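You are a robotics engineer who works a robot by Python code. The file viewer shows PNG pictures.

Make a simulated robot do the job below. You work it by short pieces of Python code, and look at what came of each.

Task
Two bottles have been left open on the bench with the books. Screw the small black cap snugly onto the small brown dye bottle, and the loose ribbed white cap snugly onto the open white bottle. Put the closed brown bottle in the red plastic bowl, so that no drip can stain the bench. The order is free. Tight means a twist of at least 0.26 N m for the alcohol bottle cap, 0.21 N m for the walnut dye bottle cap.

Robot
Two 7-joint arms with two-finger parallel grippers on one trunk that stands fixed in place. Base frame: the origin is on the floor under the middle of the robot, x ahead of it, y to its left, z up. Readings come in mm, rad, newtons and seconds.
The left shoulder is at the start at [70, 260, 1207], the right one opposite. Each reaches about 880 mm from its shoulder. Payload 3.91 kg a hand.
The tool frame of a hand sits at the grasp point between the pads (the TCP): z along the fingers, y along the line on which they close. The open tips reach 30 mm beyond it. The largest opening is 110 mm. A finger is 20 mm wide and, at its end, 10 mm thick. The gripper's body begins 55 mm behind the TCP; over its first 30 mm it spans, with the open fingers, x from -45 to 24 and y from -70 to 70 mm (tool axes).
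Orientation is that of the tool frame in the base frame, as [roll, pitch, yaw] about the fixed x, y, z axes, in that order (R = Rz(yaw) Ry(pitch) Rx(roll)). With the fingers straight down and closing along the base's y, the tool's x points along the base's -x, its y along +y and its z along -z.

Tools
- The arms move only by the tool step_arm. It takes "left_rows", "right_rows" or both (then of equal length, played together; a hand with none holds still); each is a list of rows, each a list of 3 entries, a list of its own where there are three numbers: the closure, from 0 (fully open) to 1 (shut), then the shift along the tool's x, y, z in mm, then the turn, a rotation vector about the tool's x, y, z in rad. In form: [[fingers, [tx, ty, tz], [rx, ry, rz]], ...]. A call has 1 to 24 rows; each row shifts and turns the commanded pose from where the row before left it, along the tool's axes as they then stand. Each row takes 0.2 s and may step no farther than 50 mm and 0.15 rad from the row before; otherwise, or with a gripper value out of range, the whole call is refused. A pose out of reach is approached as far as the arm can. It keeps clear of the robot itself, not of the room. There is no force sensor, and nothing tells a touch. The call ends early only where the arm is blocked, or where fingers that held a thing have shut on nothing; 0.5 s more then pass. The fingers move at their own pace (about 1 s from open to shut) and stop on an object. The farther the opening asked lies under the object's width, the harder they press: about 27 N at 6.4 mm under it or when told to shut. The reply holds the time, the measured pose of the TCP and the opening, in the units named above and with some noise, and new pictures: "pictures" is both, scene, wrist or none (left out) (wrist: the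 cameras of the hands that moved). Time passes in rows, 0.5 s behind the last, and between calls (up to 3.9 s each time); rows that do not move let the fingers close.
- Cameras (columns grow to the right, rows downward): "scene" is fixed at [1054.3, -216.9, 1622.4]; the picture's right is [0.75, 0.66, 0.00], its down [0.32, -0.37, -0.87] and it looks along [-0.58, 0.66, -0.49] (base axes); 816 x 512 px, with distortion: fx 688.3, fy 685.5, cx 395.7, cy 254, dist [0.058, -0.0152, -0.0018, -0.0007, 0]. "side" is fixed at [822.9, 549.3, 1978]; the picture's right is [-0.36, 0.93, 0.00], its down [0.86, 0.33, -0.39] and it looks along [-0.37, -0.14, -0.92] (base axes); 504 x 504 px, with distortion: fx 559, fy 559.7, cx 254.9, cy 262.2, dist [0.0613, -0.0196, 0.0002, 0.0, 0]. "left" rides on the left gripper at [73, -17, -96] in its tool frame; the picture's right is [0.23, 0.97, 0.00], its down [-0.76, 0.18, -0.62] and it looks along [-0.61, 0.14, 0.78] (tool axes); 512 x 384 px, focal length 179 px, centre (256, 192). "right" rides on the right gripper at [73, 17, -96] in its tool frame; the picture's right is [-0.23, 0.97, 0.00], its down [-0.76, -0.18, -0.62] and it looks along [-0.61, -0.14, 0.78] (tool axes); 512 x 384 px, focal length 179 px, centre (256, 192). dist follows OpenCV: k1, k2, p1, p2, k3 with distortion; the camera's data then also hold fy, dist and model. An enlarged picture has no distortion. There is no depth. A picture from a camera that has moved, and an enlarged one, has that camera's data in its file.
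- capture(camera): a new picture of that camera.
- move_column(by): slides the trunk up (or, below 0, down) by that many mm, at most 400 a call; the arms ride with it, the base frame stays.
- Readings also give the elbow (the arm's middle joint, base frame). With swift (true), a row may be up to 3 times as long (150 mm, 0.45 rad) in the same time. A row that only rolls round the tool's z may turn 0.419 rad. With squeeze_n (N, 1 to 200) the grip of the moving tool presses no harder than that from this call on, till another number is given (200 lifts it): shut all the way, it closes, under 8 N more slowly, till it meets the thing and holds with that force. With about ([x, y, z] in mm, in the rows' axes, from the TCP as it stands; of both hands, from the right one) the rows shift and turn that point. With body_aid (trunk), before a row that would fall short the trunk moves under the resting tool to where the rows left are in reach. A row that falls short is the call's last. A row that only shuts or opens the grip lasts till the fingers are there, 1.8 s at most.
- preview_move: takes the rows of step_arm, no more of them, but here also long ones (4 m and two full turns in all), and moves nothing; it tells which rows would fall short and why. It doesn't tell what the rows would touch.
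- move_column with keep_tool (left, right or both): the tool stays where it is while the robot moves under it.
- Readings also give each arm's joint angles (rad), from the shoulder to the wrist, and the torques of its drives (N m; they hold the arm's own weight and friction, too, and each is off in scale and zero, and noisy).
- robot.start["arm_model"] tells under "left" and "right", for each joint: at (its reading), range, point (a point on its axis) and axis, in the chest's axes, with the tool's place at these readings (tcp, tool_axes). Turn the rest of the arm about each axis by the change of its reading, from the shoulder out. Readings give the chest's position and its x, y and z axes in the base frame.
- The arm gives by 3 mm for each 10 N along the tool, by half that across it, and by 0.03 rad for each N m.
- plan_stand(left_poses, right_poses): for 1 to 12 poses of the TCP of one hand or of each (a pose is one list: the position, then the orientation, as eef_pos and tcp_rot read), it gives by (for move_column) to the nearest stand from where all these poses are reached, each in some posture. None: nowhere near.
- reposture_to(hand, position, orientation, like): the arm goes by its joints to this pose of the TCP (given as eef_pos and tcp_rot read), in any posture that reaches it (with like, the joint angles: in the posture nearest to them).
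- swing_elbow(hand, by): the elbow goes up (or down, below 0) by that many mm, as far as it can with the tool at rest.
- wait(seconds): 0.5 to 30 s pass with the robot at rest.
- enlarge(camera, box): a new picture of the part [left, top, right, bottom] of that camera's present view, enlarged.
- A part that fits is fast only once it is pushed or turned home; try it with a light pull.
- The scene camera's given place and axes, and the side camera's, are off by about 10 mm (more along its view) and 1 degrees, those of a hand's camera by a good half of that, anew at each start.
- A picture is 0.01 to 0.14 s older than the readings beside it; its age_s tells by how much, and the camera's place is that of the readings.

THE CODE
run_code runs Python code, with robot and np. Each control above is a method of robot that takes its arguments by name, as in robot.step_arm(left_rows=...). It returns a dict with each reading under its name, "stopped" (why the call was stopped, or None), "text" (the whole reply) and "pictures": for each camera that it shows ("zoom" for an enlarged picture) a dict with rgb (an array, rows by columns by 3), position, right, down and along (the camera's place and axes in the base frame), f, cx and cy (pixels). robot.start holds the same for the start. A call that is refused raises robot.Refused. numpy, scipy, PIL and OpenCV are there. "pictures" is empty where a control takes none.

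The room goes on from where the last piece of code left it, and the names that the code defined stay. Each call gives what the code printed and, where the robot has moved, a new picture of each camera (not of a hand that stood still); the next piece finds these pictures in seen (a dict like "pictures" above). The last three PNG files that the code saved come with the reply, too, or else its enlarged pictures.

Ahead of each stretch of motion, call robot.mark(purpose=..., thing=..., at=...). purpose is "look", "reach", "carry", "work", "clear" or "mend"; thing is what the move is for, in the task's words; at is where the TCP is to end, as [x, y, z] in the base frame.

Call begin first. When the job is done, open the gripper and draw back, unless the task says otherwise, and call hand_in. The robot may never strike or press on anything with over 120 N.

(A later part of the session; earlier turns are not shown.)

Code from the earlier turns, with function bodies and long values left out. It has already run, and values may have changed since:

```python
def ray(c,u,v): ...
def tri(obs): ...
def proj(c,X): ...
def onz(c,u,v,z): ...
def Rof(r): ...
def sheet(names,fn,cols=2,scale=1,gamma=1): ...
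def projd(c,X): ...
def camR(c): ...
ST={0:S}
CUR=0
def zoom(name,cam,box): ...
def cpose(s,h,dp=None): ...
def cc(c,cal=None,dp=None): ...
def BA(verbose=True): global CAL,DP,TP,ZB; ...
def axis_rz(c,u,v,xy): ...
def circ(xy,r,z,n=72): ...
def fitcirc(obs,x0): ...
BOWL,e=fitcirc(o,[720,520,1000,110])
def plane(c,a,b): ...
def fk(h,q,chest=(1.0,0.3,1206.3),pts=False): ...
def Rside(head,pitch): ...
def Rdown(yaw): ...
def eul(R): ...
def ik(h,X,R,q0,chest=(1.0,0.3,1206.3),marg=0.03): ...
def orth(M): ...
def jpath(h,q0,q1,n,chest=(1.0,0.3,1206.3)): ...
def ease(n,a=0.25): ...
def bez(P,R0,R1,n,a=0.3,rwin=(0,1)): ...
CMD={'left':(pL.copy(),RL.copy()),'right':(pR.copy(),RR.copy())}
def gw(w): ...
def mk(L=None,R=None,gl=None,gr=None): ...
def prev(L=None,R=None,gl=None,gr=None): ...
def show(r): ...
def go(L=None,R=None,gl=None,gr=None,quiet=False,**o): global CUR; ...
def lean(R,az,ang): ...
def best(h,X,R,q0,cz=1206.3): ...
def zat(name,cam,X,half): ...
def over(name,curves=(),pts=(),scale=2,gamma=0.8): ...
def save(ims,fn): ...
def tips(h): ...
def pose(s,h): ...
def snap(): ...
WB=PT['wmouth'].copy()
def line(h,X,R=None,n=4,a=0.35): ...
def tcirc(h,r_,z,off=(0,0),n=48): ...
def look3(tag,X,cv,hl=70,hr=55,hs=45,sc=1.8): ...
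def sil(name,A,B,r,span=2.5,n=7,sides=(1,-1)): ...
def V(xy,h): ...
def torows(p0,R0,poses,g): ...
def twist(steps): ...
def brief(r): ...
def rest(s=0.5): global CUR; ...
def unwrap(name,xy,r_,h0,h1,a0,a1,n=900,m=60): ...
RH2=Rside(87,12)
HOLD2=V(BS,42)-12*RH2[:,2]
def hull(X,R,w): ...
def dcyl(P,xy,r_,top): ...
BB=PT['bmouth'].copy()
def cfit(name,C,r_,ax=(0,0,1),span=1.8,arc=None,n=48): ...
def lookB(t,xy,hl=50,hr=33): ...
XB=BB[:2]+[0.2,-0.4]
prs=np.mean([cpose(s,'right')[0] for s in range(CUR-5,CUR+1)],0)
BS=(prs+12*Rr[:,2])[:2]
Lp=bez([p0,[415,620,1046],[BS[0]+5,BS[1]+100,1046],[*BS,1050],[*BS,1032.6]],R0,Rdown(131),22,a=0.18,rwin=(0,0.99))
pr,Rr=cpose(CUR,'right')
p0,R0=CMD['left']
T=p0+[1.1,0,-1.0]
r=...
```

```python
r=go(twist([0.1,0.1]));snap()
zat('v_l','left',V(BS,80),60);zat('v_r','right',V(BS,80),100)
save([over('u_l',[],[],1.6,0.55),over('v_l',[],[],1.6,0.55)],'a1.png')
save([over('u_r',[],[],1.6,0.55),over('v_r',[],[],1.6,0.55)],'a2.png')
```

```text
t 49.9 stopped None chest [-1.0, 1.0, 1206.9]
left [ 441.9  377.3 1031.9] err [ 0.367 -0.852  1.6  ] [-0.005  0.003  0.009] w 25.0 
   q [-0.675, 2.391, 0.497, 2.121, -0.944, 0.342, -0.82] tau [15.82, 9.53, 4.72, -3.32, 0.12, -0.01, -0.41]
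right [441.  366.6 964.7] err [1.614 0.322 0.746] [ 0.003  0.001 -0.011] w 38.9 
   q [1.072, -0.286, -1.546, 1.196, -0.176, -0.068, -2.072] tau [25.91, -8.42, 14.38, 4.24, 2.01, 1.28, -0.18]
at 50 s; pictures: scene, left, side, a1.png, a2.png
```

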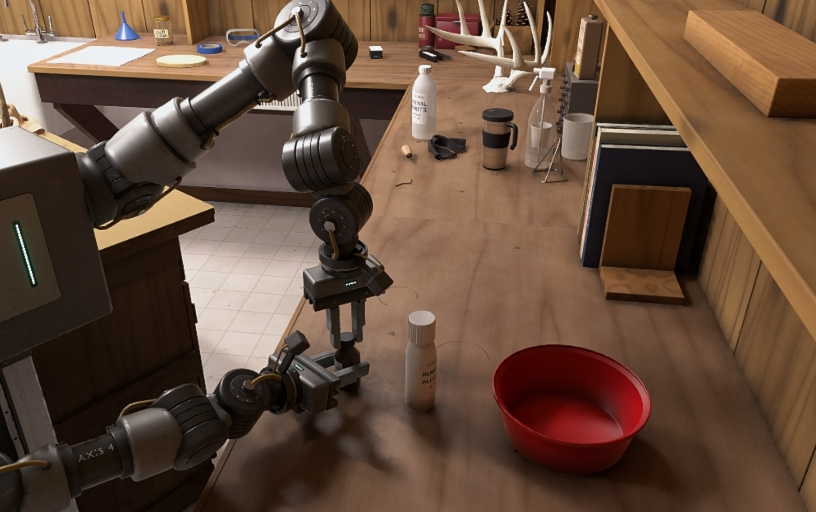

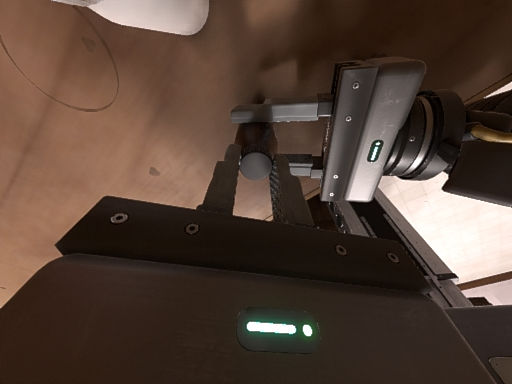

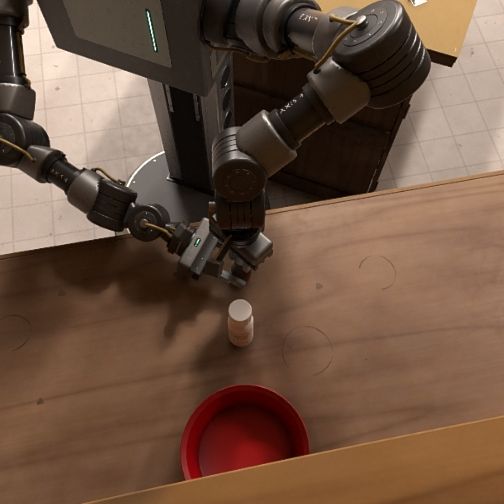

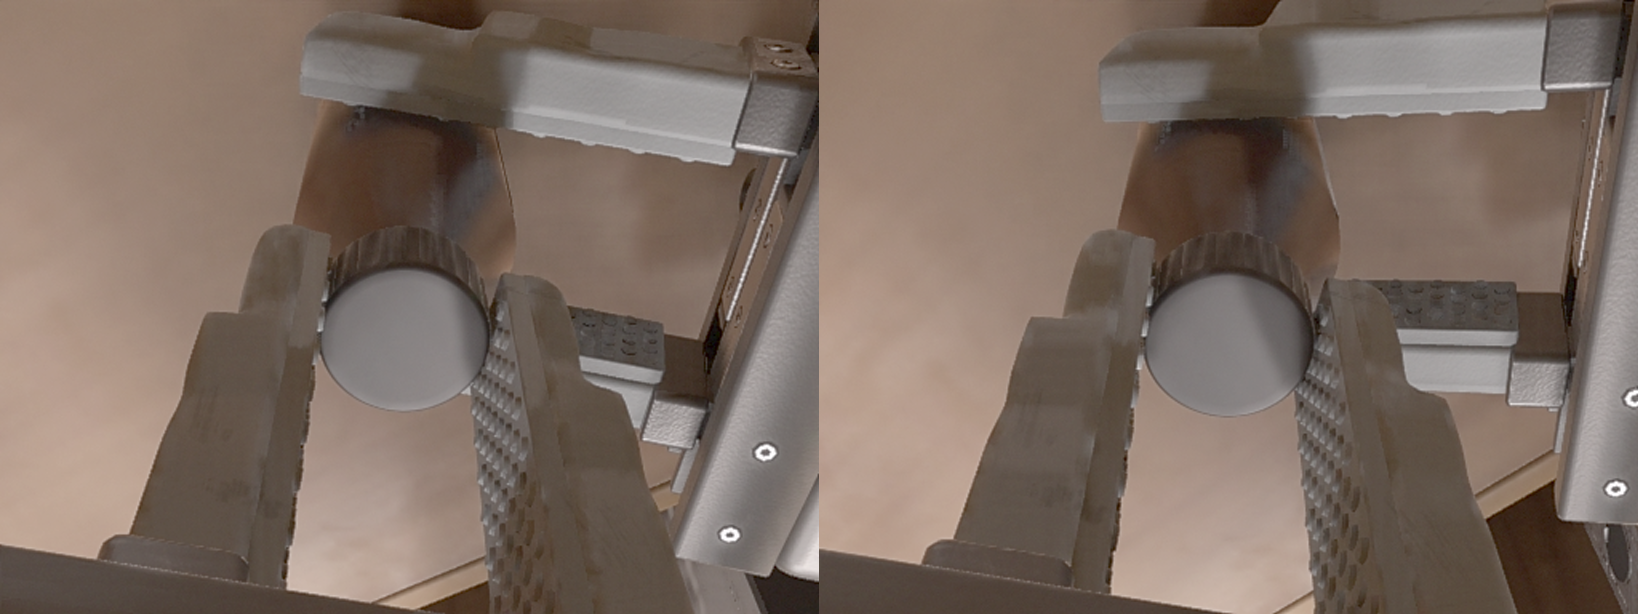

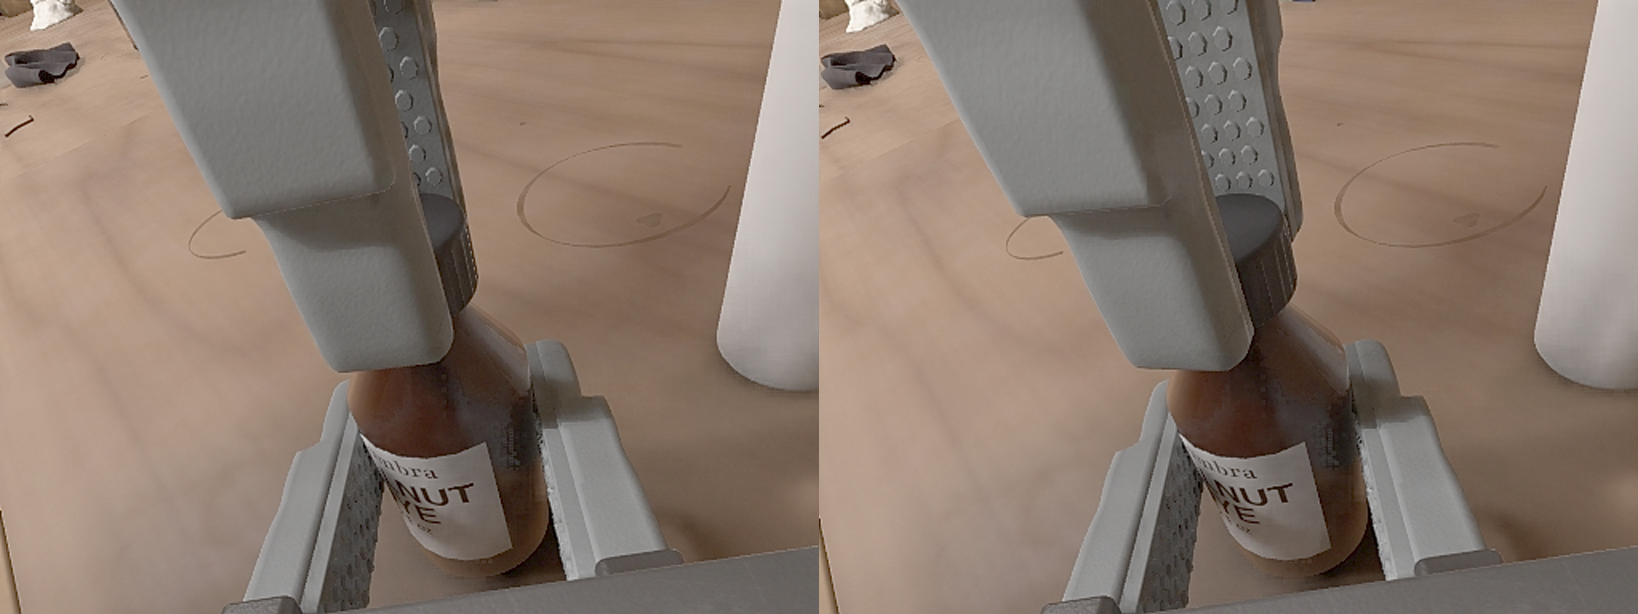

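```python
p,R=cpose(CUR,'left');print(p,np.degrees(eul(CMD['left'][1])))
cB=cc('scB');cS=cc('F0side');cR=cc('r1')
o=[(cB,*q) for q in [(209,195),(410,73),(678,245),(480,372),(300,89),(600,139),(300,318)]]+[(cS,*q) for q in [(181,448),(244,384),(310,445)]]+[(cR,*q) for q in [(505,312),(430,258)]]
BOWL,e=fitcirc(o,BOWL);print('bowl',BOWL,e)
for z in [0,2,4,6,9]: print(z,[round(np.linalg.norm(onz(cB,*q,ZB+z)[:2]-BOWL[:2]),1) for q in [(520,251),(575,300),(594,340),(380,215),(262,262)]])
qn=np.array(ST[CUR]['left_joint angles'])
CAPC=np.array([440.8,377.6,ZB+87.3])
def RLn(az,ang): return lean(Rdown(az),az,ang)
for ang in [35,40,45]:
    for az in [-25,-40]:
        R=RLn(az,ang);print('st',ang,az,best('left',CAPC-21*R[:,2],R,qn))
    for az in [-10,5,20]:
        R=RLn(az,ang);print('bowl',ang,az,best('left',np.array([738,512,1009])-21*R[:,2],R,qn),best('left',np.array([720,515,1110])-21*R[:,2],R,qn)[0])
```

```text
[ 441.303  378.496 1032.135] [-180.       0.     -22.553]
bowl [747.501 509.845 995.195 106.472] 1.2312561670622415
0 [np.float64(87.1), np.float64(85.3), np.float64(83.8), np.float64(86.7), np.float64(85.2)]
2 [np.float64(84.9), np.float64(83.8), np.float64(83.1), np.float64(84.4), np.float64(84.3)]
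4 [np.float64(82.7), np.float64(82.4), np.float64(82.4), np.float64(82.0), np.float64(83.4)]
6 [np.float64(80.5), np.float64(81.1), np.float64(81.7), np.float64(79.6), np.float64(82.6)]
9 [np.float64(77.3), np.float64(79.1), np.float64(80.9), np.float64(76.1), np.float64(81.5)]
st 35 -25 (np.float64(0.105), array([-0.384,  2.372, -0.275,  2.408,  0.004, -0.226]))
st 35 -40 (np.float64(0.202), array([-0.503,  1.74 ,  0.509,  2.312, -0.866,  0.016]))
bowl 35 -10 (np.float64(0.092), array([-1.06 ,  2.473,  0.298,  1.143, -0.177,  0.412])) 0.208
bowl 35 5 (np.float64(0.092), array([-1.06 ,  2.474,  0.433,  1.211, -0.419,  0.223])) 0.197
bowl 35 20 (np.float64(0.058), array([-1.094,  2.508,  0.55 ,  1.209, -0.637,  0.091])) 0.153
st 40 -25 (np.float64(0.084), array([-0.338,  2.251, -0.295,  2.429,  0.003, -0.282]))
st 40 -40 (np.float64(0.193), array([-0.533,  1.621,  0.581,  2.32 , -0.88 , -0.001]))
bowl 40 -10 (np.float64(0.115), array([-1.037,  2.45 ,  0.238,  1.215, -0.055,  0.307])) 0.256
bowl 40 5 (np.float64(0.118), array([-1.034,  2.448,  0.385,  1.297, -0.324,  0.101])) 0.241
bowl 40 20 (np.float64(0.081), array([-1.071,  2.485,  0.515,  1.303, -0.569, -0.042])) 0.19
st 45 -25 (np.float64(0.056), array([-0.569,  1.563,  0.611,  2.457, -0.874, -0.288]))
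st 45 -40 (np.float64(0.189), array([-0.585,  1.519,  0.65 ,  2.324, -0.863, -0.008]))
bowl 45 -10 (np.float64(0.128), array([-1.024,  2.437,  0.172,  1.272,  0.074,  0.205])) 0.294
bowl 45 5 (np.float64(0.135), array([-1.017,  2.431,  0.333,  1.368, -0.224, -0.016])) 0.276
bowl 45 20 (np.float64(0.096), array([-1.056,  2.47 ,  0.476,  1.381, -0.501, -0.172])) 0.219
at 50 s; pictures: none, as the robot has not moved
```

```python
p0,R0=CMD['left'];RS=RLn(-40,40);RBw=RLn(5,40)
c0=p0+21*R0[:,2]
LG=[(c-21*R[:,2],R) for c,R in bez([c0,CAPC],R0,RS,8)]
BT=np.array([741,511,ZB+4.5+87.3])
CP=bez([CAPC,CAPC+[0,0,60],[420,560,1120],[600,570,1160],[*BT[:2],1190],[*BT[:2],1140],BT+[0,0,9]],RS,RBw,22,a=0.22,rwin=(0.1,0.85))
LC=[(c-21*R[:,2],R) for c,R in CP]
rim=circ(BOWL,BOWL[3]-3,BOWL[2],180)
def shelf(P): return round(float(np.hypot(np.maximum(0,-((P[:,:2]-[814.5,500])@[0.8458,0.5335])),np.maximum(0,1385-P[:,2])).min()))
q=qn
for (c,R),(X,_) in zip(CP,LC):
    B=np.vstack([circ(c,20,c[2]-87.3,24),circ(c,20,c[2]-57,24),circ(c,20,c[2]-27,24)]);H=hull(X,R,26);W=(X-190*R[:,2])[None]
    print(c,'white: bottle',dcyl(B,WB,23,1076),'hand',dcyl(H,WB,23,1076),'wrist',dcyl(W,WB,23,1076)-55,'rim',round(np.linalg.norm(np.vstack([B,H])[:,None]-rim,axis=2).min()),'shelf',shelf(np.vstack([H,W+[0,0,55]])))
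prev(LG+LC[1::2],gl=1.0)
```

```text
[ 440.778  377.812 1009.549] white: bottle 79 hand 68 wrist 166 rim 200 shelf 414
[ 440.602  380.557 1018.637] white: bottle 78 hand 67 wrist 171 rim 200 shelf 408
[ 440.66   389.36  1031.804] white: bottle 76 hand 65 wrist 179 rim 198 shelf 397
[ 442.462  405.228 1047.241] white: bottle 71 hand 61 wrist 189 rim 195 shelf 380
[ 448.342  427.369 1064.306] white: bottle 64 hand 59 wrist 202 rim 187 shelf 358
[ 459.436  450.883 1080.671] white: bottle 57 hand 60 wrist 213 rim 171 shelf 331
[ 475.447  472.48  1095.532] white: bottle 52 hand 61 wrist 220 rim 152 shelf 302
[ 495.925  491.029 1108.956] white: bottle 48 hand 58 wrist 224 rim 132 shelf 273
[ 520.05   505.886 1120.837] white: bottle 49 hand 60 wrist 224 rim 111 shelf 243
[ 546.877  516.881 1131.024] white: bottle 53 hand 65 wrist 222 rim 91 shelf 214
[ 575.551  524.175 1139.345] white: bottle 62 hand 74 wrist 218 rim 75 shelf 186
[ 605.407  528.08  1145.528] white: bottle 75 hand 88 wrist 213 rim 66 shelf 161
[ 635.929  528.928 1149.048] white: bottle 92 hand 105 wrist 207 rim 67 shelf 139
[ 666.591  527.015 1148.808] white: bottle 111 hand 125 wrist 199 rim 66 shelf 122
[ 696.263  522.704 1142.398] white: bottle 131 hand 125 wrist 188 rim 67 shelf 113
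[ 721.099  517.162 1125.653] white: bottle 149 hand 120 wrist 169 rim 71 shelf 120
[ 734.983  513.114 1098.801] white: bottle 159 hand 109 wrist 142 rim 72 shelf 142
[ 739.708  511.492 1070.689] white: bottle 163 hand 102 wrist 116 rim 76 shelf 169
[ 740.798  511.081 1048.479] white: bottle 164 hand 100 wrist 96 rim 77 shelf 191
[ 740.983  511.007 1032.592] white: bottle 164 hand 100 wrist 82 rim 68 shelf 206
[ 741.     511.    1023.058] white: bottle 164 hand 100 wrist 74 rim 58 shelf 216
[ 741.    511.   1019.88] white: bottle 164 hand 100 wrist 72 rim 55 shelf 219
left_rows 19 max step 61.1 0.134
every row is in reach
at 50 s; pictures: scene, side
```

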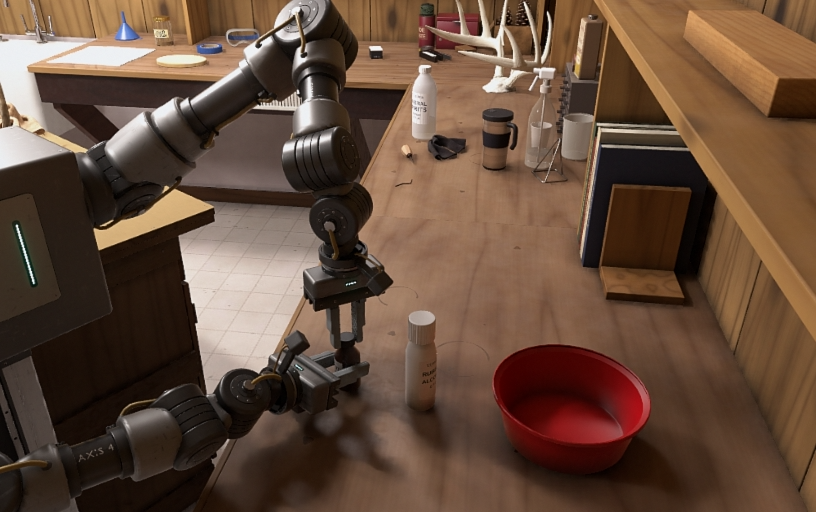

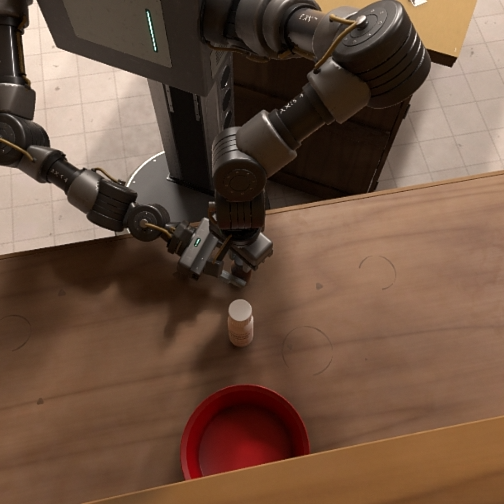

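```python
robot.mark(purpose='reach',thing='closed brown bottle',at=[float(a) for a in LG[-1][0]])
r=go([CMD['left']]+LG,gl=gw(46),squeeze_n=200);snap()
zat('w_l','left',V(BS,80),60);zat('w_r','right',V(BS,80),100);zat('w_s','scene',V(BS,75),43)
cv=[circ(CAPC,13,CAPC[2]+5.6,36),circ(CAPC,13,CAPC[2]-6.2,36)]
save([over('w_l',cv,tips('left'),1.8,0.65),over('w_r',cv,tips('left'),1.8,0.65)],'a1.png')
save([over('w_s',cv,tips('left'),1.6,0.65)],'a2.png')
p,R=cpose(CUR,'left');d,rr,e=cfit('w_l',CAPC+[0,0,5.6],13,span=2.5);print(d,rr,e,R.T@(CAPC+d-p))
```

```text
t 52.6 stopped None chest [-1.0, 0.4, 1204.7]
left [ 429.8  386.  1024.5] err [-0.66  -0.277  2.033] [-0.    -0.002 -0.002] w 46.3 
   q [-0.368, 1.63, 0.412, 2.321, -0.867, 0.009, -1.47] tau [10.17, 18.53, 7.04, -1.28, 1.98, -0.24, 0.18]
right [439.3 366.9 965.7] err [-0.086  0.622  1.746] [ 0.002  0.002 -0.   ] w 38.9 
   q [1.077, -0.286, -1.545, 1.194, -0.182, -0.054, -2.07] tau [23.31, -6.81, 12.22, 3.63, 1.58, 0.59, -0.14]
[ 0.514 -0.011 -0.   ] 13.05 0.03 [ 0.63  -0.496 23.259]
at 53 s; pictures: scene, left, side, a1.png, a2.png
```

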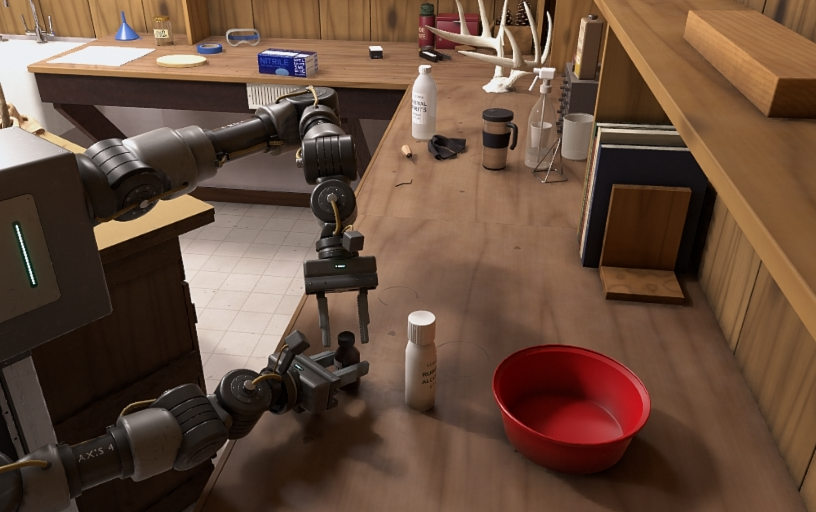

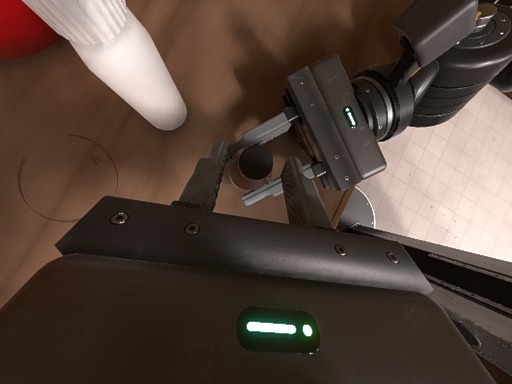

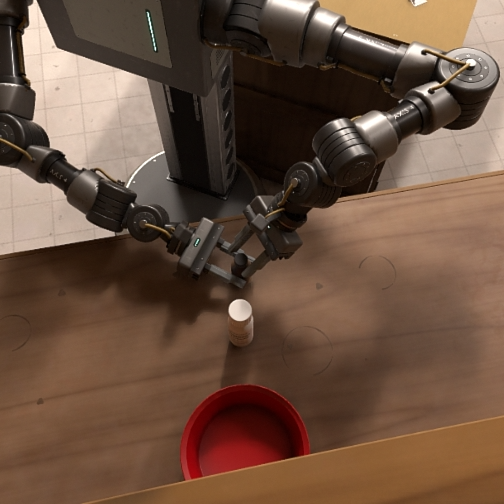

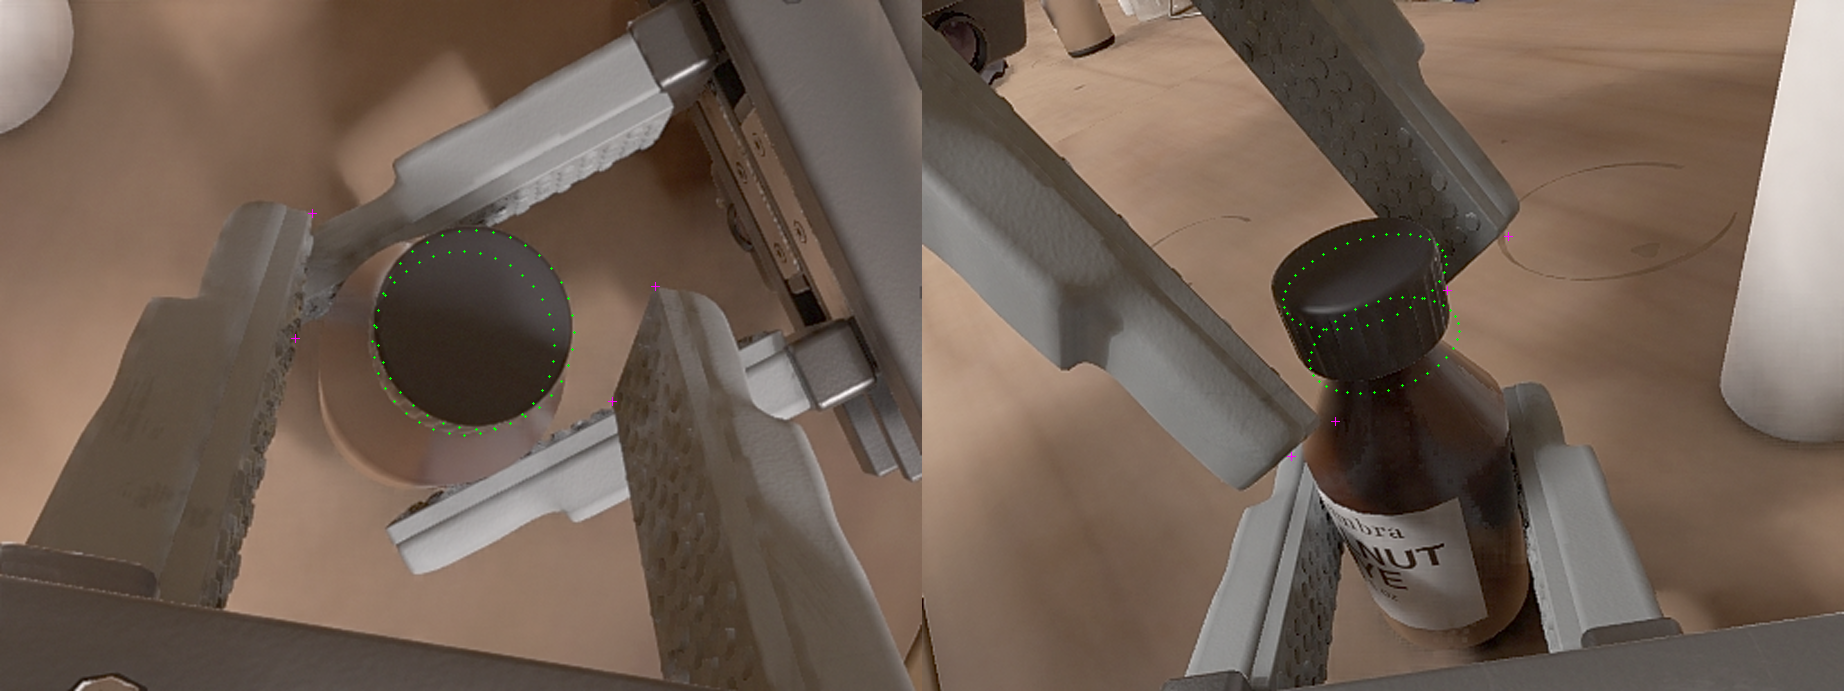

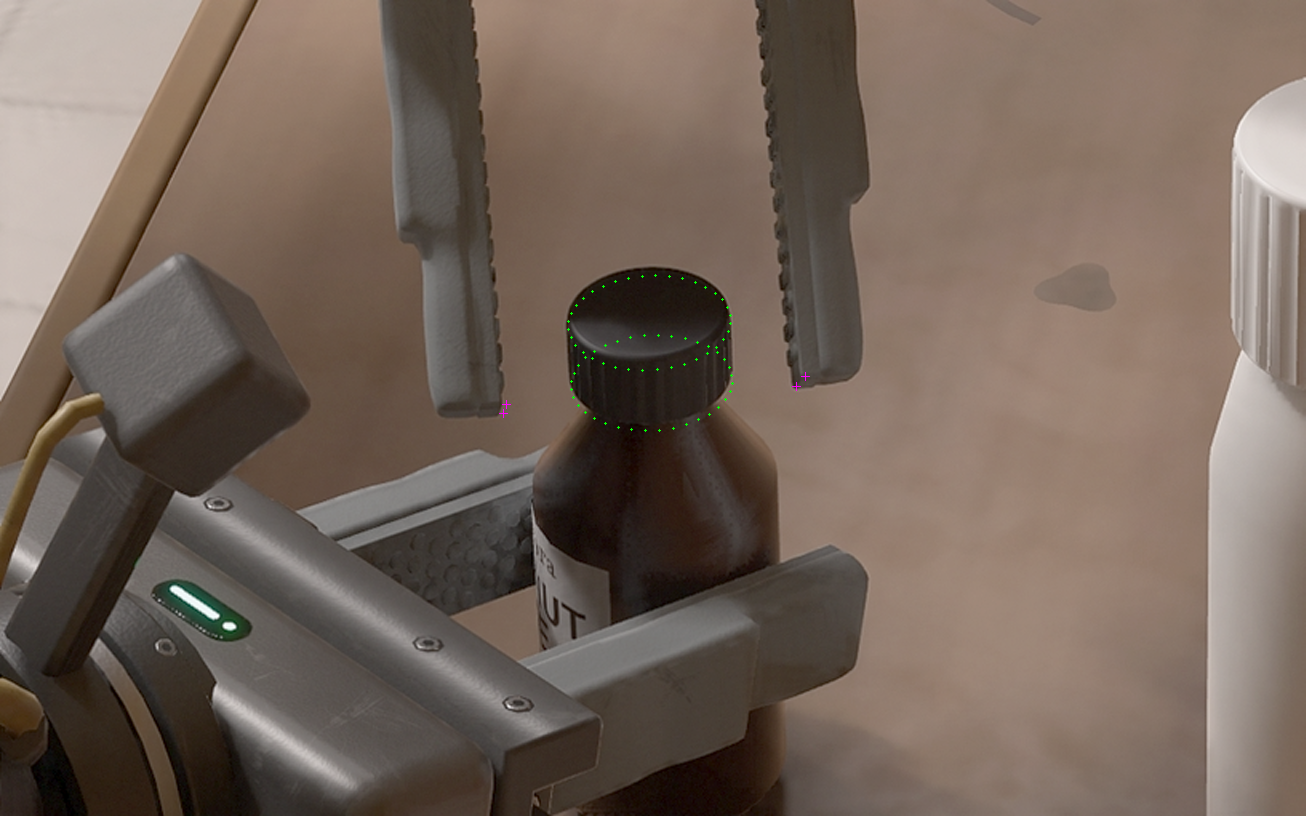

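```python
r=go([CMD['left']],gl=1.0,quiet=True);brief(r)
assert 23.5<r['left_gripper_width']<27.5
robot.mark(purpose='clear',thing='closed brown bottle',at=[float(a) for a in HOLD2])
r=go(None,[CMD['right']],gr=gw(66),quiet=True);brief(r);snap()
assert r['right_gripper_width']>58
zat('x_r','right',V(BS,60),100);zat('x_l','left',V(BS,80),60);print(cpose(CUR,'left')[0])
CP=bez([CAPC,CAPC+[0,15,60],[420,560,1110],[600,575,1140],[*BT[:2],1160],[*BT[:2],1120],BT+[0,0,7]],RS,RBw,21,a=0.22,rwin=(0.1,0.85))
LC=[(c-21*R[:,2],R) for c,R in CP]
Rp=[CMD['right']]*3+line('right',HOLD2-130*RH2[:,2]+[0,0,25],n=11);Rp+=[Rp[-1]]*(21-len(Rp))
kw=mk(LC,Rp);t=robot.preview_move(**kw)['text'];print(t)
assert 'every row' in t
robot.mark(purpose='carry',thing='closed brown bottle',at=[float(a) for a in BT-21*RBw[:,2]])
r=go(LC,Rp);snap()
zat('y_s','scene',V(BT,45),50);zat('y_d','side',V(BT,30),50);zat('y_l','left',V(BT,60),110)
cv=[circ(BT,20,ZB+4.5,48)]
save([over('y_s',cv,tips('left'),1.4,0.65),over('y_d',cv,tips('left'),1.4,0.65)],'a1.png')
save([over('x_r',[circ(CAPC,20,ZB,48)],[],1.5,0.65),over('y_l',cv,[],1.5,0.65)],'a2.png');print(cpose(CUR,'left')[0])
```

```text
53.7 q7 -1.468 tauL [9.42, 17.53, 6.38, -0.43, 2.01, 0.23, 0.07] tauR [1.9, 0.6, -0.12] z 1023.9 w 25.0
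54.5 q7 -1.468 tauL [9.97, 19.13, 7.58, -1.61, 2.23, -0.12, 0.15] tauR [1.4, 0.51, -0.16] z 1023.7 w 25.0
[ 429.093  386.678 1023.677]
every row is in reach
t 59.2 stopped None chest [0.0, 0.3, 1207.3]
left [ 727.3  510.7 1036.4] err [-0.253  0.876  2.433] [-0.004  0.001  0.001] w 25.0 
   q [-1.107, 2.356, 0.682, 1.255, -0.543, 0.072, -0.888] tau [25.41, 8.08, 6.61, -5.38, 1.71, -0.5, 0.18]
right [ 434.8  240.9 1016.1] err [2.069 1.607 0.117] [0.002 0.001 0.   ] w 66.0 
   q [1.138, 0.066, -1.48, 1.719, -0.264, -0.209, -1.958] tau [24.54, -2.96, 13.21, 3.1, 1.5, 0.47, -0.16]
[ 726.933  510.425 1035.302]
at 59 s; pictures: scene, right, left, side, a1.png, a2.png
```

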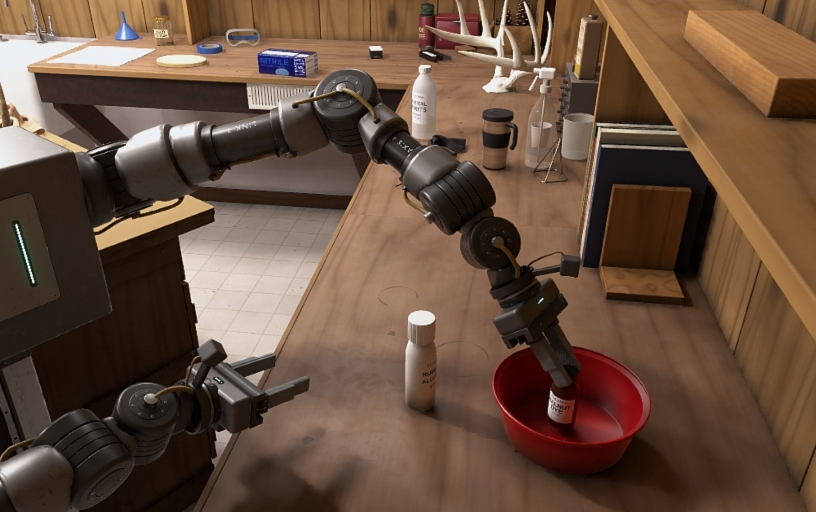

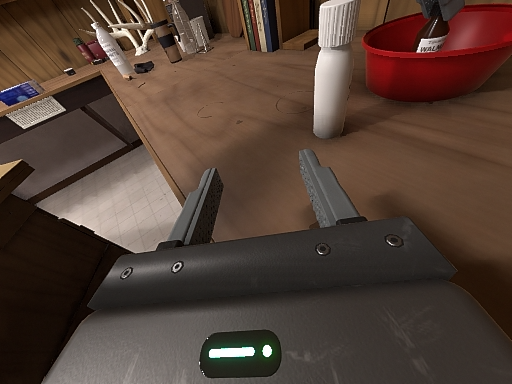

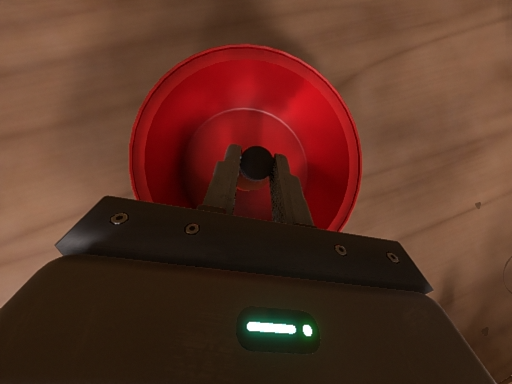

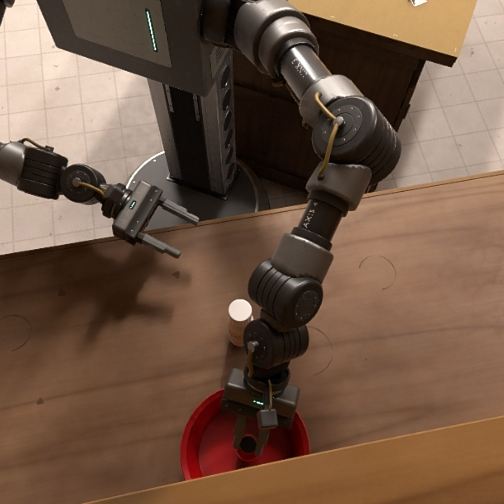

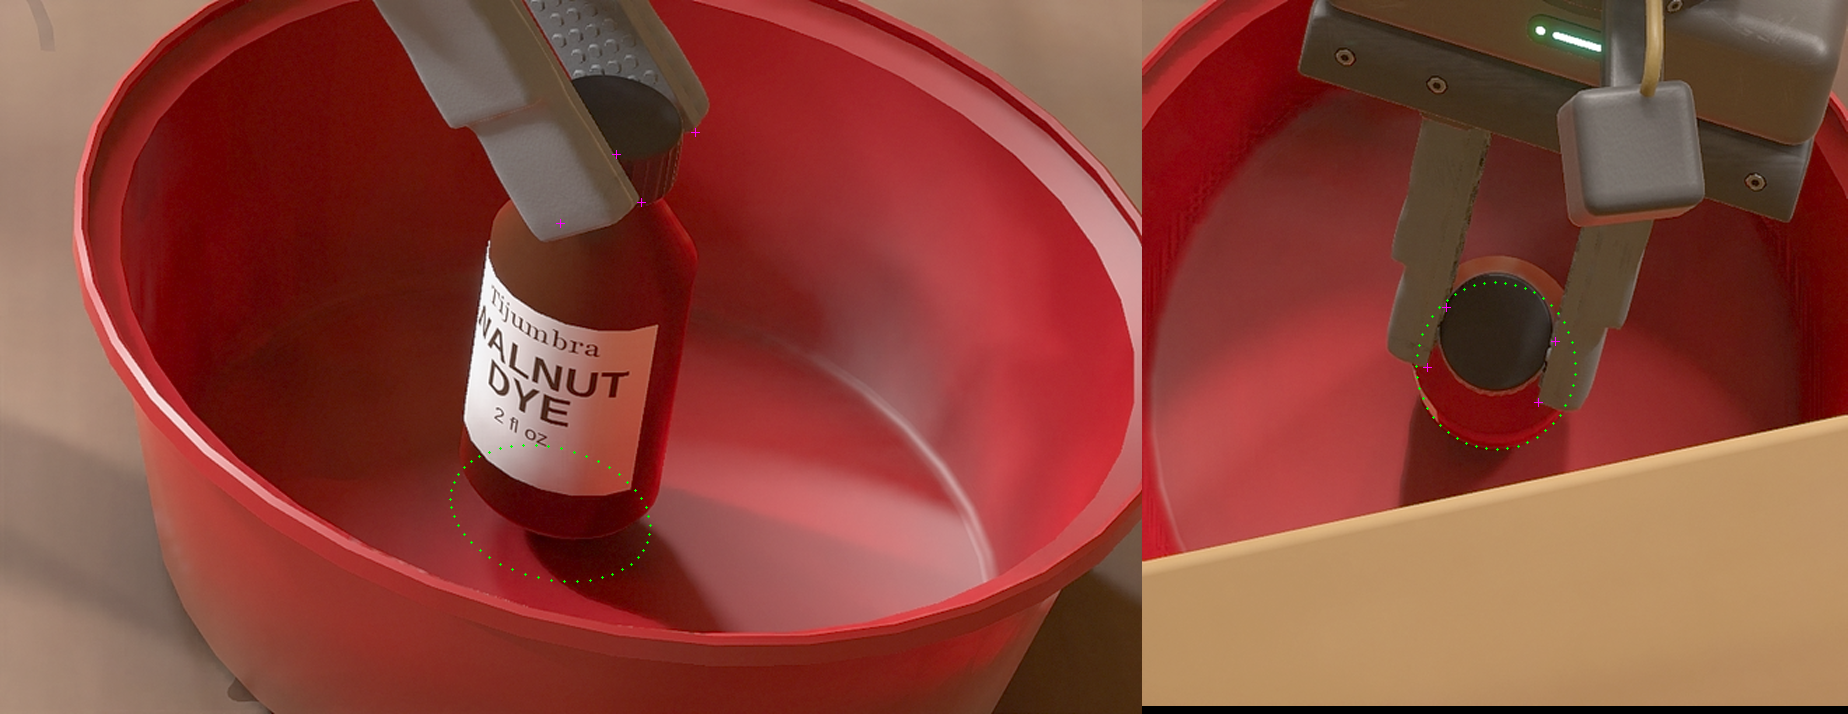

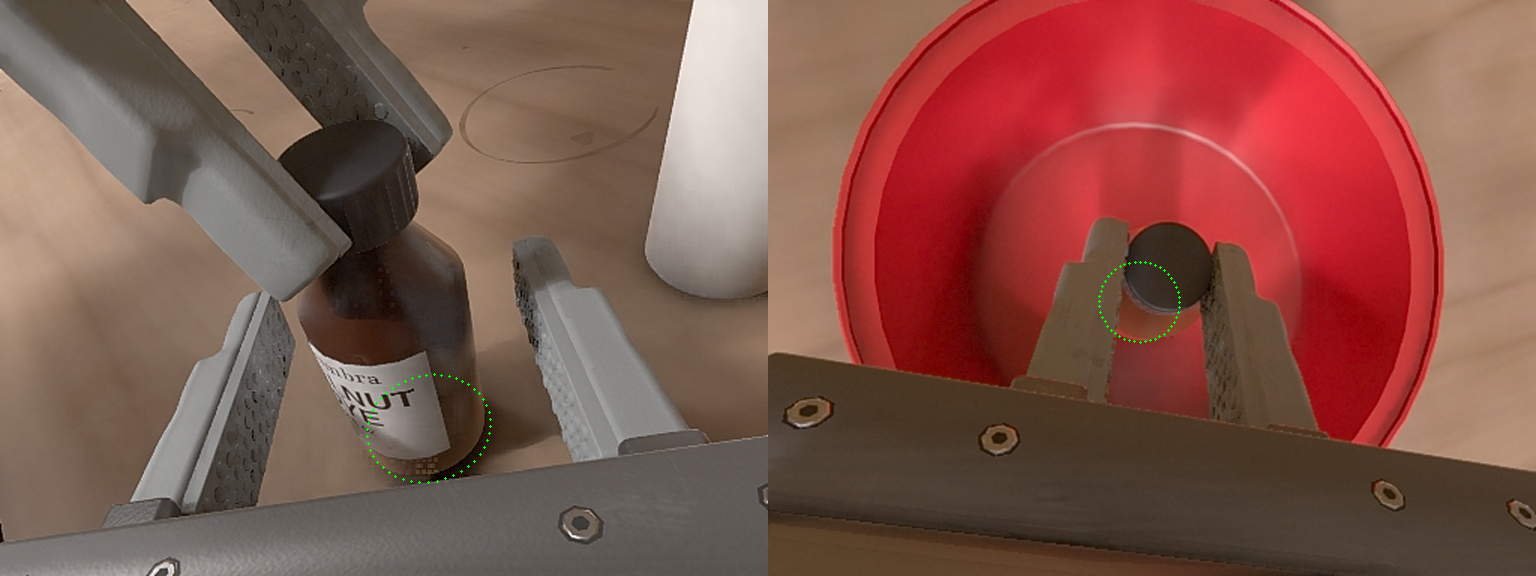

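```python
t0=ST[CUR]['left_joint torques'][0]
r=go(line('left',CMD['left'][0]+[0,0,-9.5],n=3));snap()
print('torque drop',t0-r['left_joint torques'][0],cpose(CUR,'left')[0])
zat('z_s','scene',V(BT,45),50);save([over('z_s',cv,tips('left'),1.4,0.65)],'a1.png')
```

```text
t 60.7 stopped None chest [-0.4, 0.3, 1207.4]
left [ 727.4  509.4 1025.3] err [-0.153 -0.424  0.833] [-0.006 -0.    -0.001] w 25.0 
   q [-1.124, 2.353, 0.681, 1.26, -0.525, 0.056, -0.885] tau [23.58, 7.51, 6.16, -5.21, 1.46, -0.22, 0.09]
right [ 434.5  240.9 1016.2] err [1.769 1.607 0.217] [0.003 0.001 0.   ] w 66.0 
   q [1.138, 0.066, -1.48, 1.719, -0.264, -0.209, -1.958] tau [24.61, -3.01, 12.85, 3.14, 1.53, 0.45, -0.14]
torque drop 1.8300000000000018 [ 726.732  510.231 1025.518]
at 61 s; pictures: scene, left, side, a1.png
```

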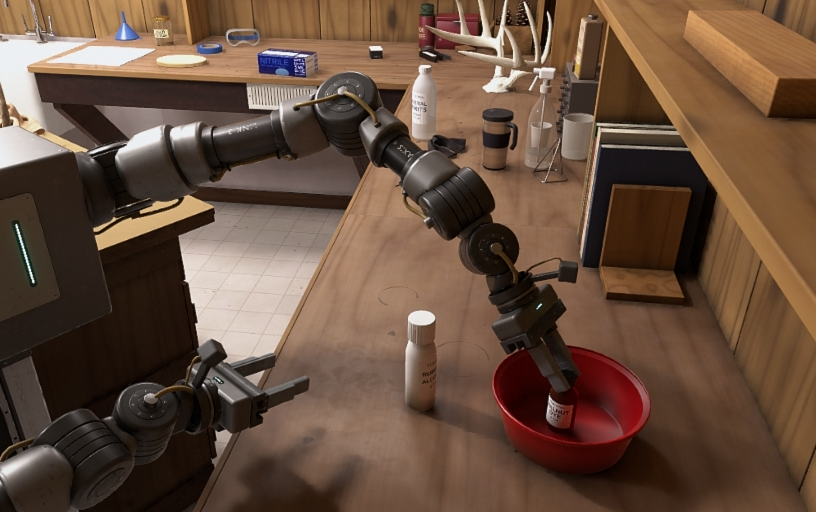

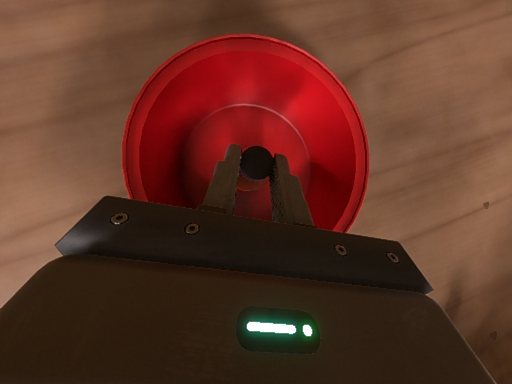

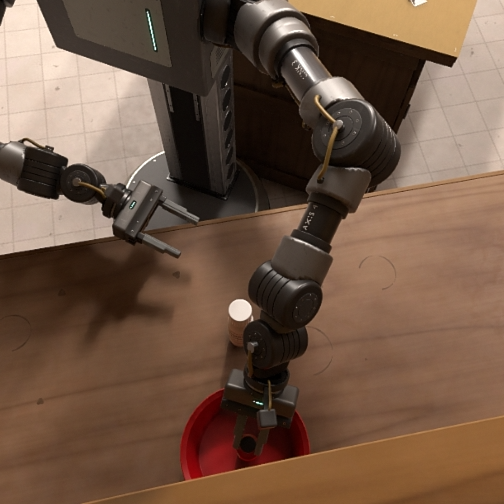

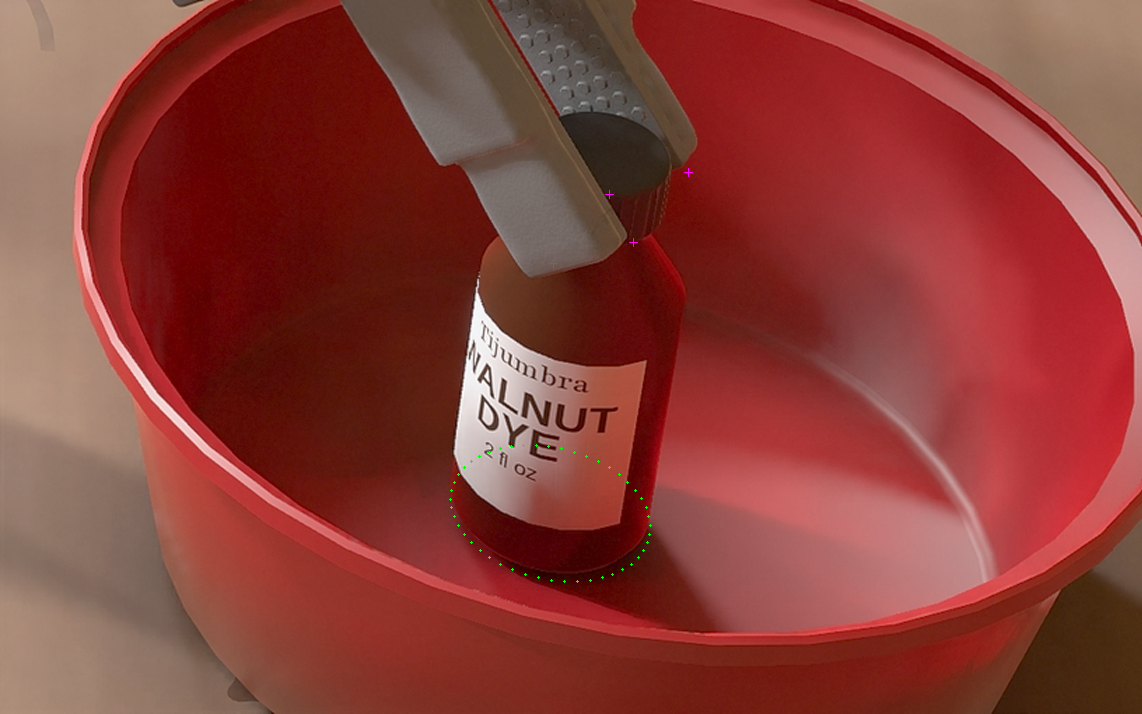

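```python
p0,R0=CMD['left'];E=np.array([610,520,1190.])
Lp=[CMD['left']]+bez([p0,p0-70*R0[:,2]+[0,0,20],E],R0,R0,10)
gl=[gw(56)]+[gw(56)]*3+[gw(90)]*7
t=robot.preview_move(**mk(Lp,gl=gl))['text'];print(t);assert 'every row' in t
robot.mark(purpose='clear',thing='closed brown bottle',at=[float(a) for a in E])
r=go(Lp,gl=gl);snap()
zat('e1','scene',V(BT,45),66);zat('e2','scene',V(WB,85),60);zat('e3','right',V(WB,100),80)
save([over('e1',[circ(BOWL,BOWL[3],BOWL[2])],[],1.1,0.7),over('e2',[circ(WB,22.6,ZB,48)],[],1.1,0.8)],'a1.png')
save([over('e3',[],[],1.6,0.8)],'a2.png')
```

```text
every row is in reach
t 63.7 stopped None chest [0.5, 0.8, 1206.9]
left [ 609.8  522.1 1191.9] err [-0.2  2.1  1.9] [-0.006 -0.001  0.001] w 89.9 
   q [-0.562, 2.152, 0.66, 1.63, -0.942, 0.091, -0.897] tau [17.33, 16.65, 7.43, -4.94, 1.58, -0.27, 0.13]
right [ 435.   241.1 1016.4] err [2.269 1.807 0.417] [0.002 0.001 0.003] w 66.0 
   q [1.141, 0.066, -1.478, 1.719, -0.265, -0.209, -1.955] tau [24.87, -2.82, 13.45, 3.29, 1.51, 0.39, -0.15]
at 64 s; pictures: scene, left, side, a1.png, a2.png
```

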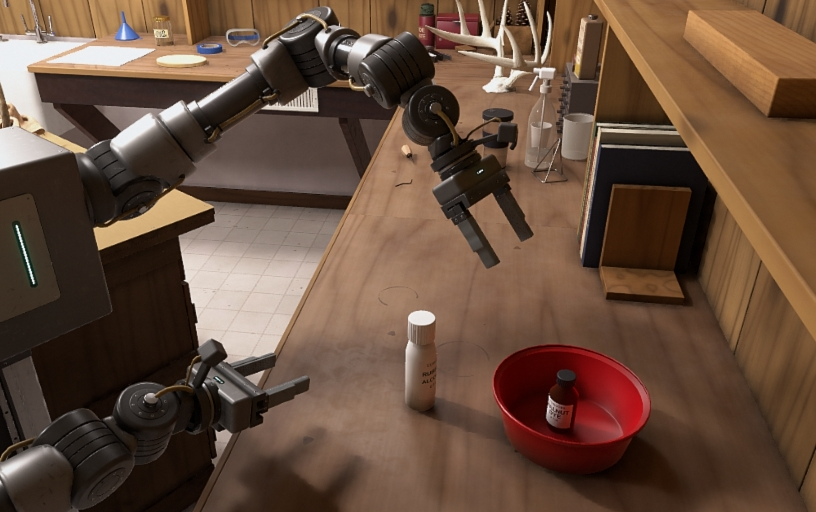

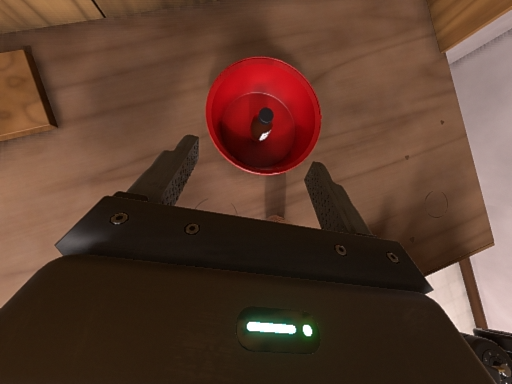

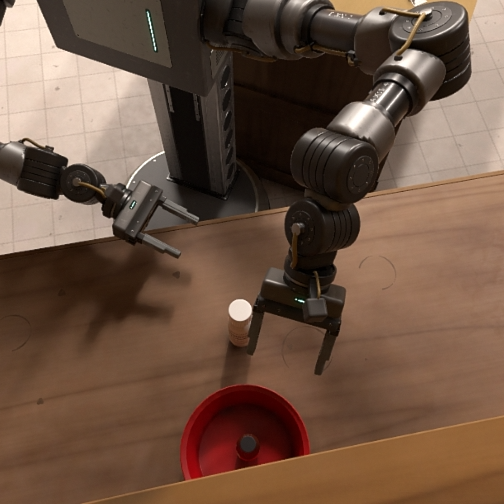

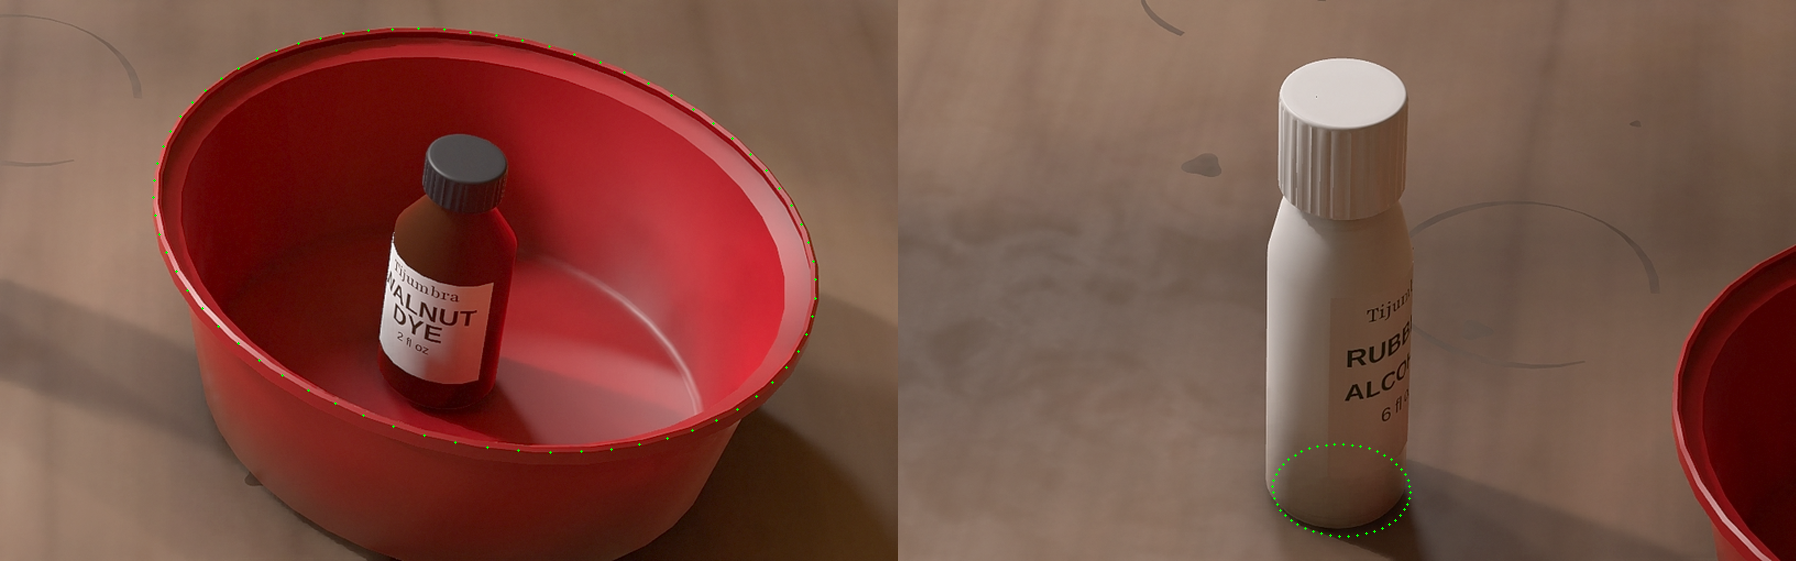

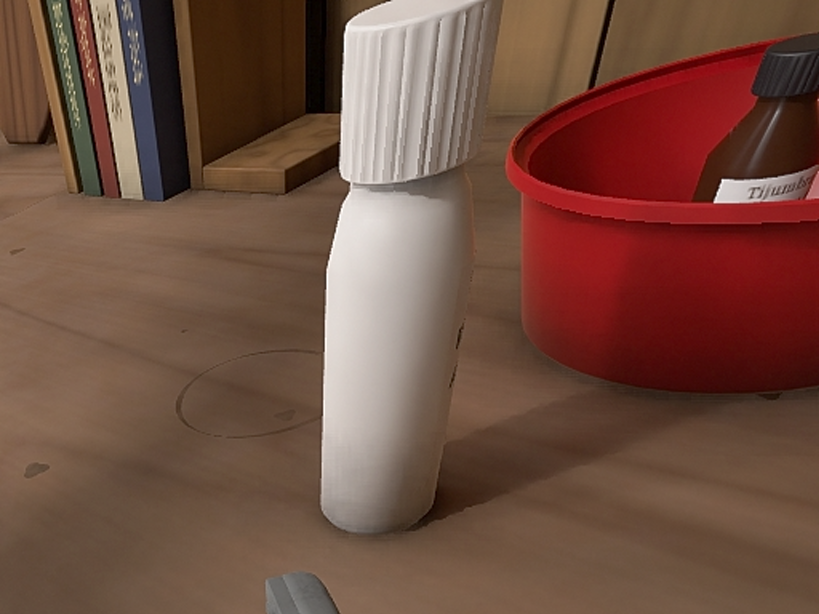

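Request:
hand_in()

```text
Handed in.
```

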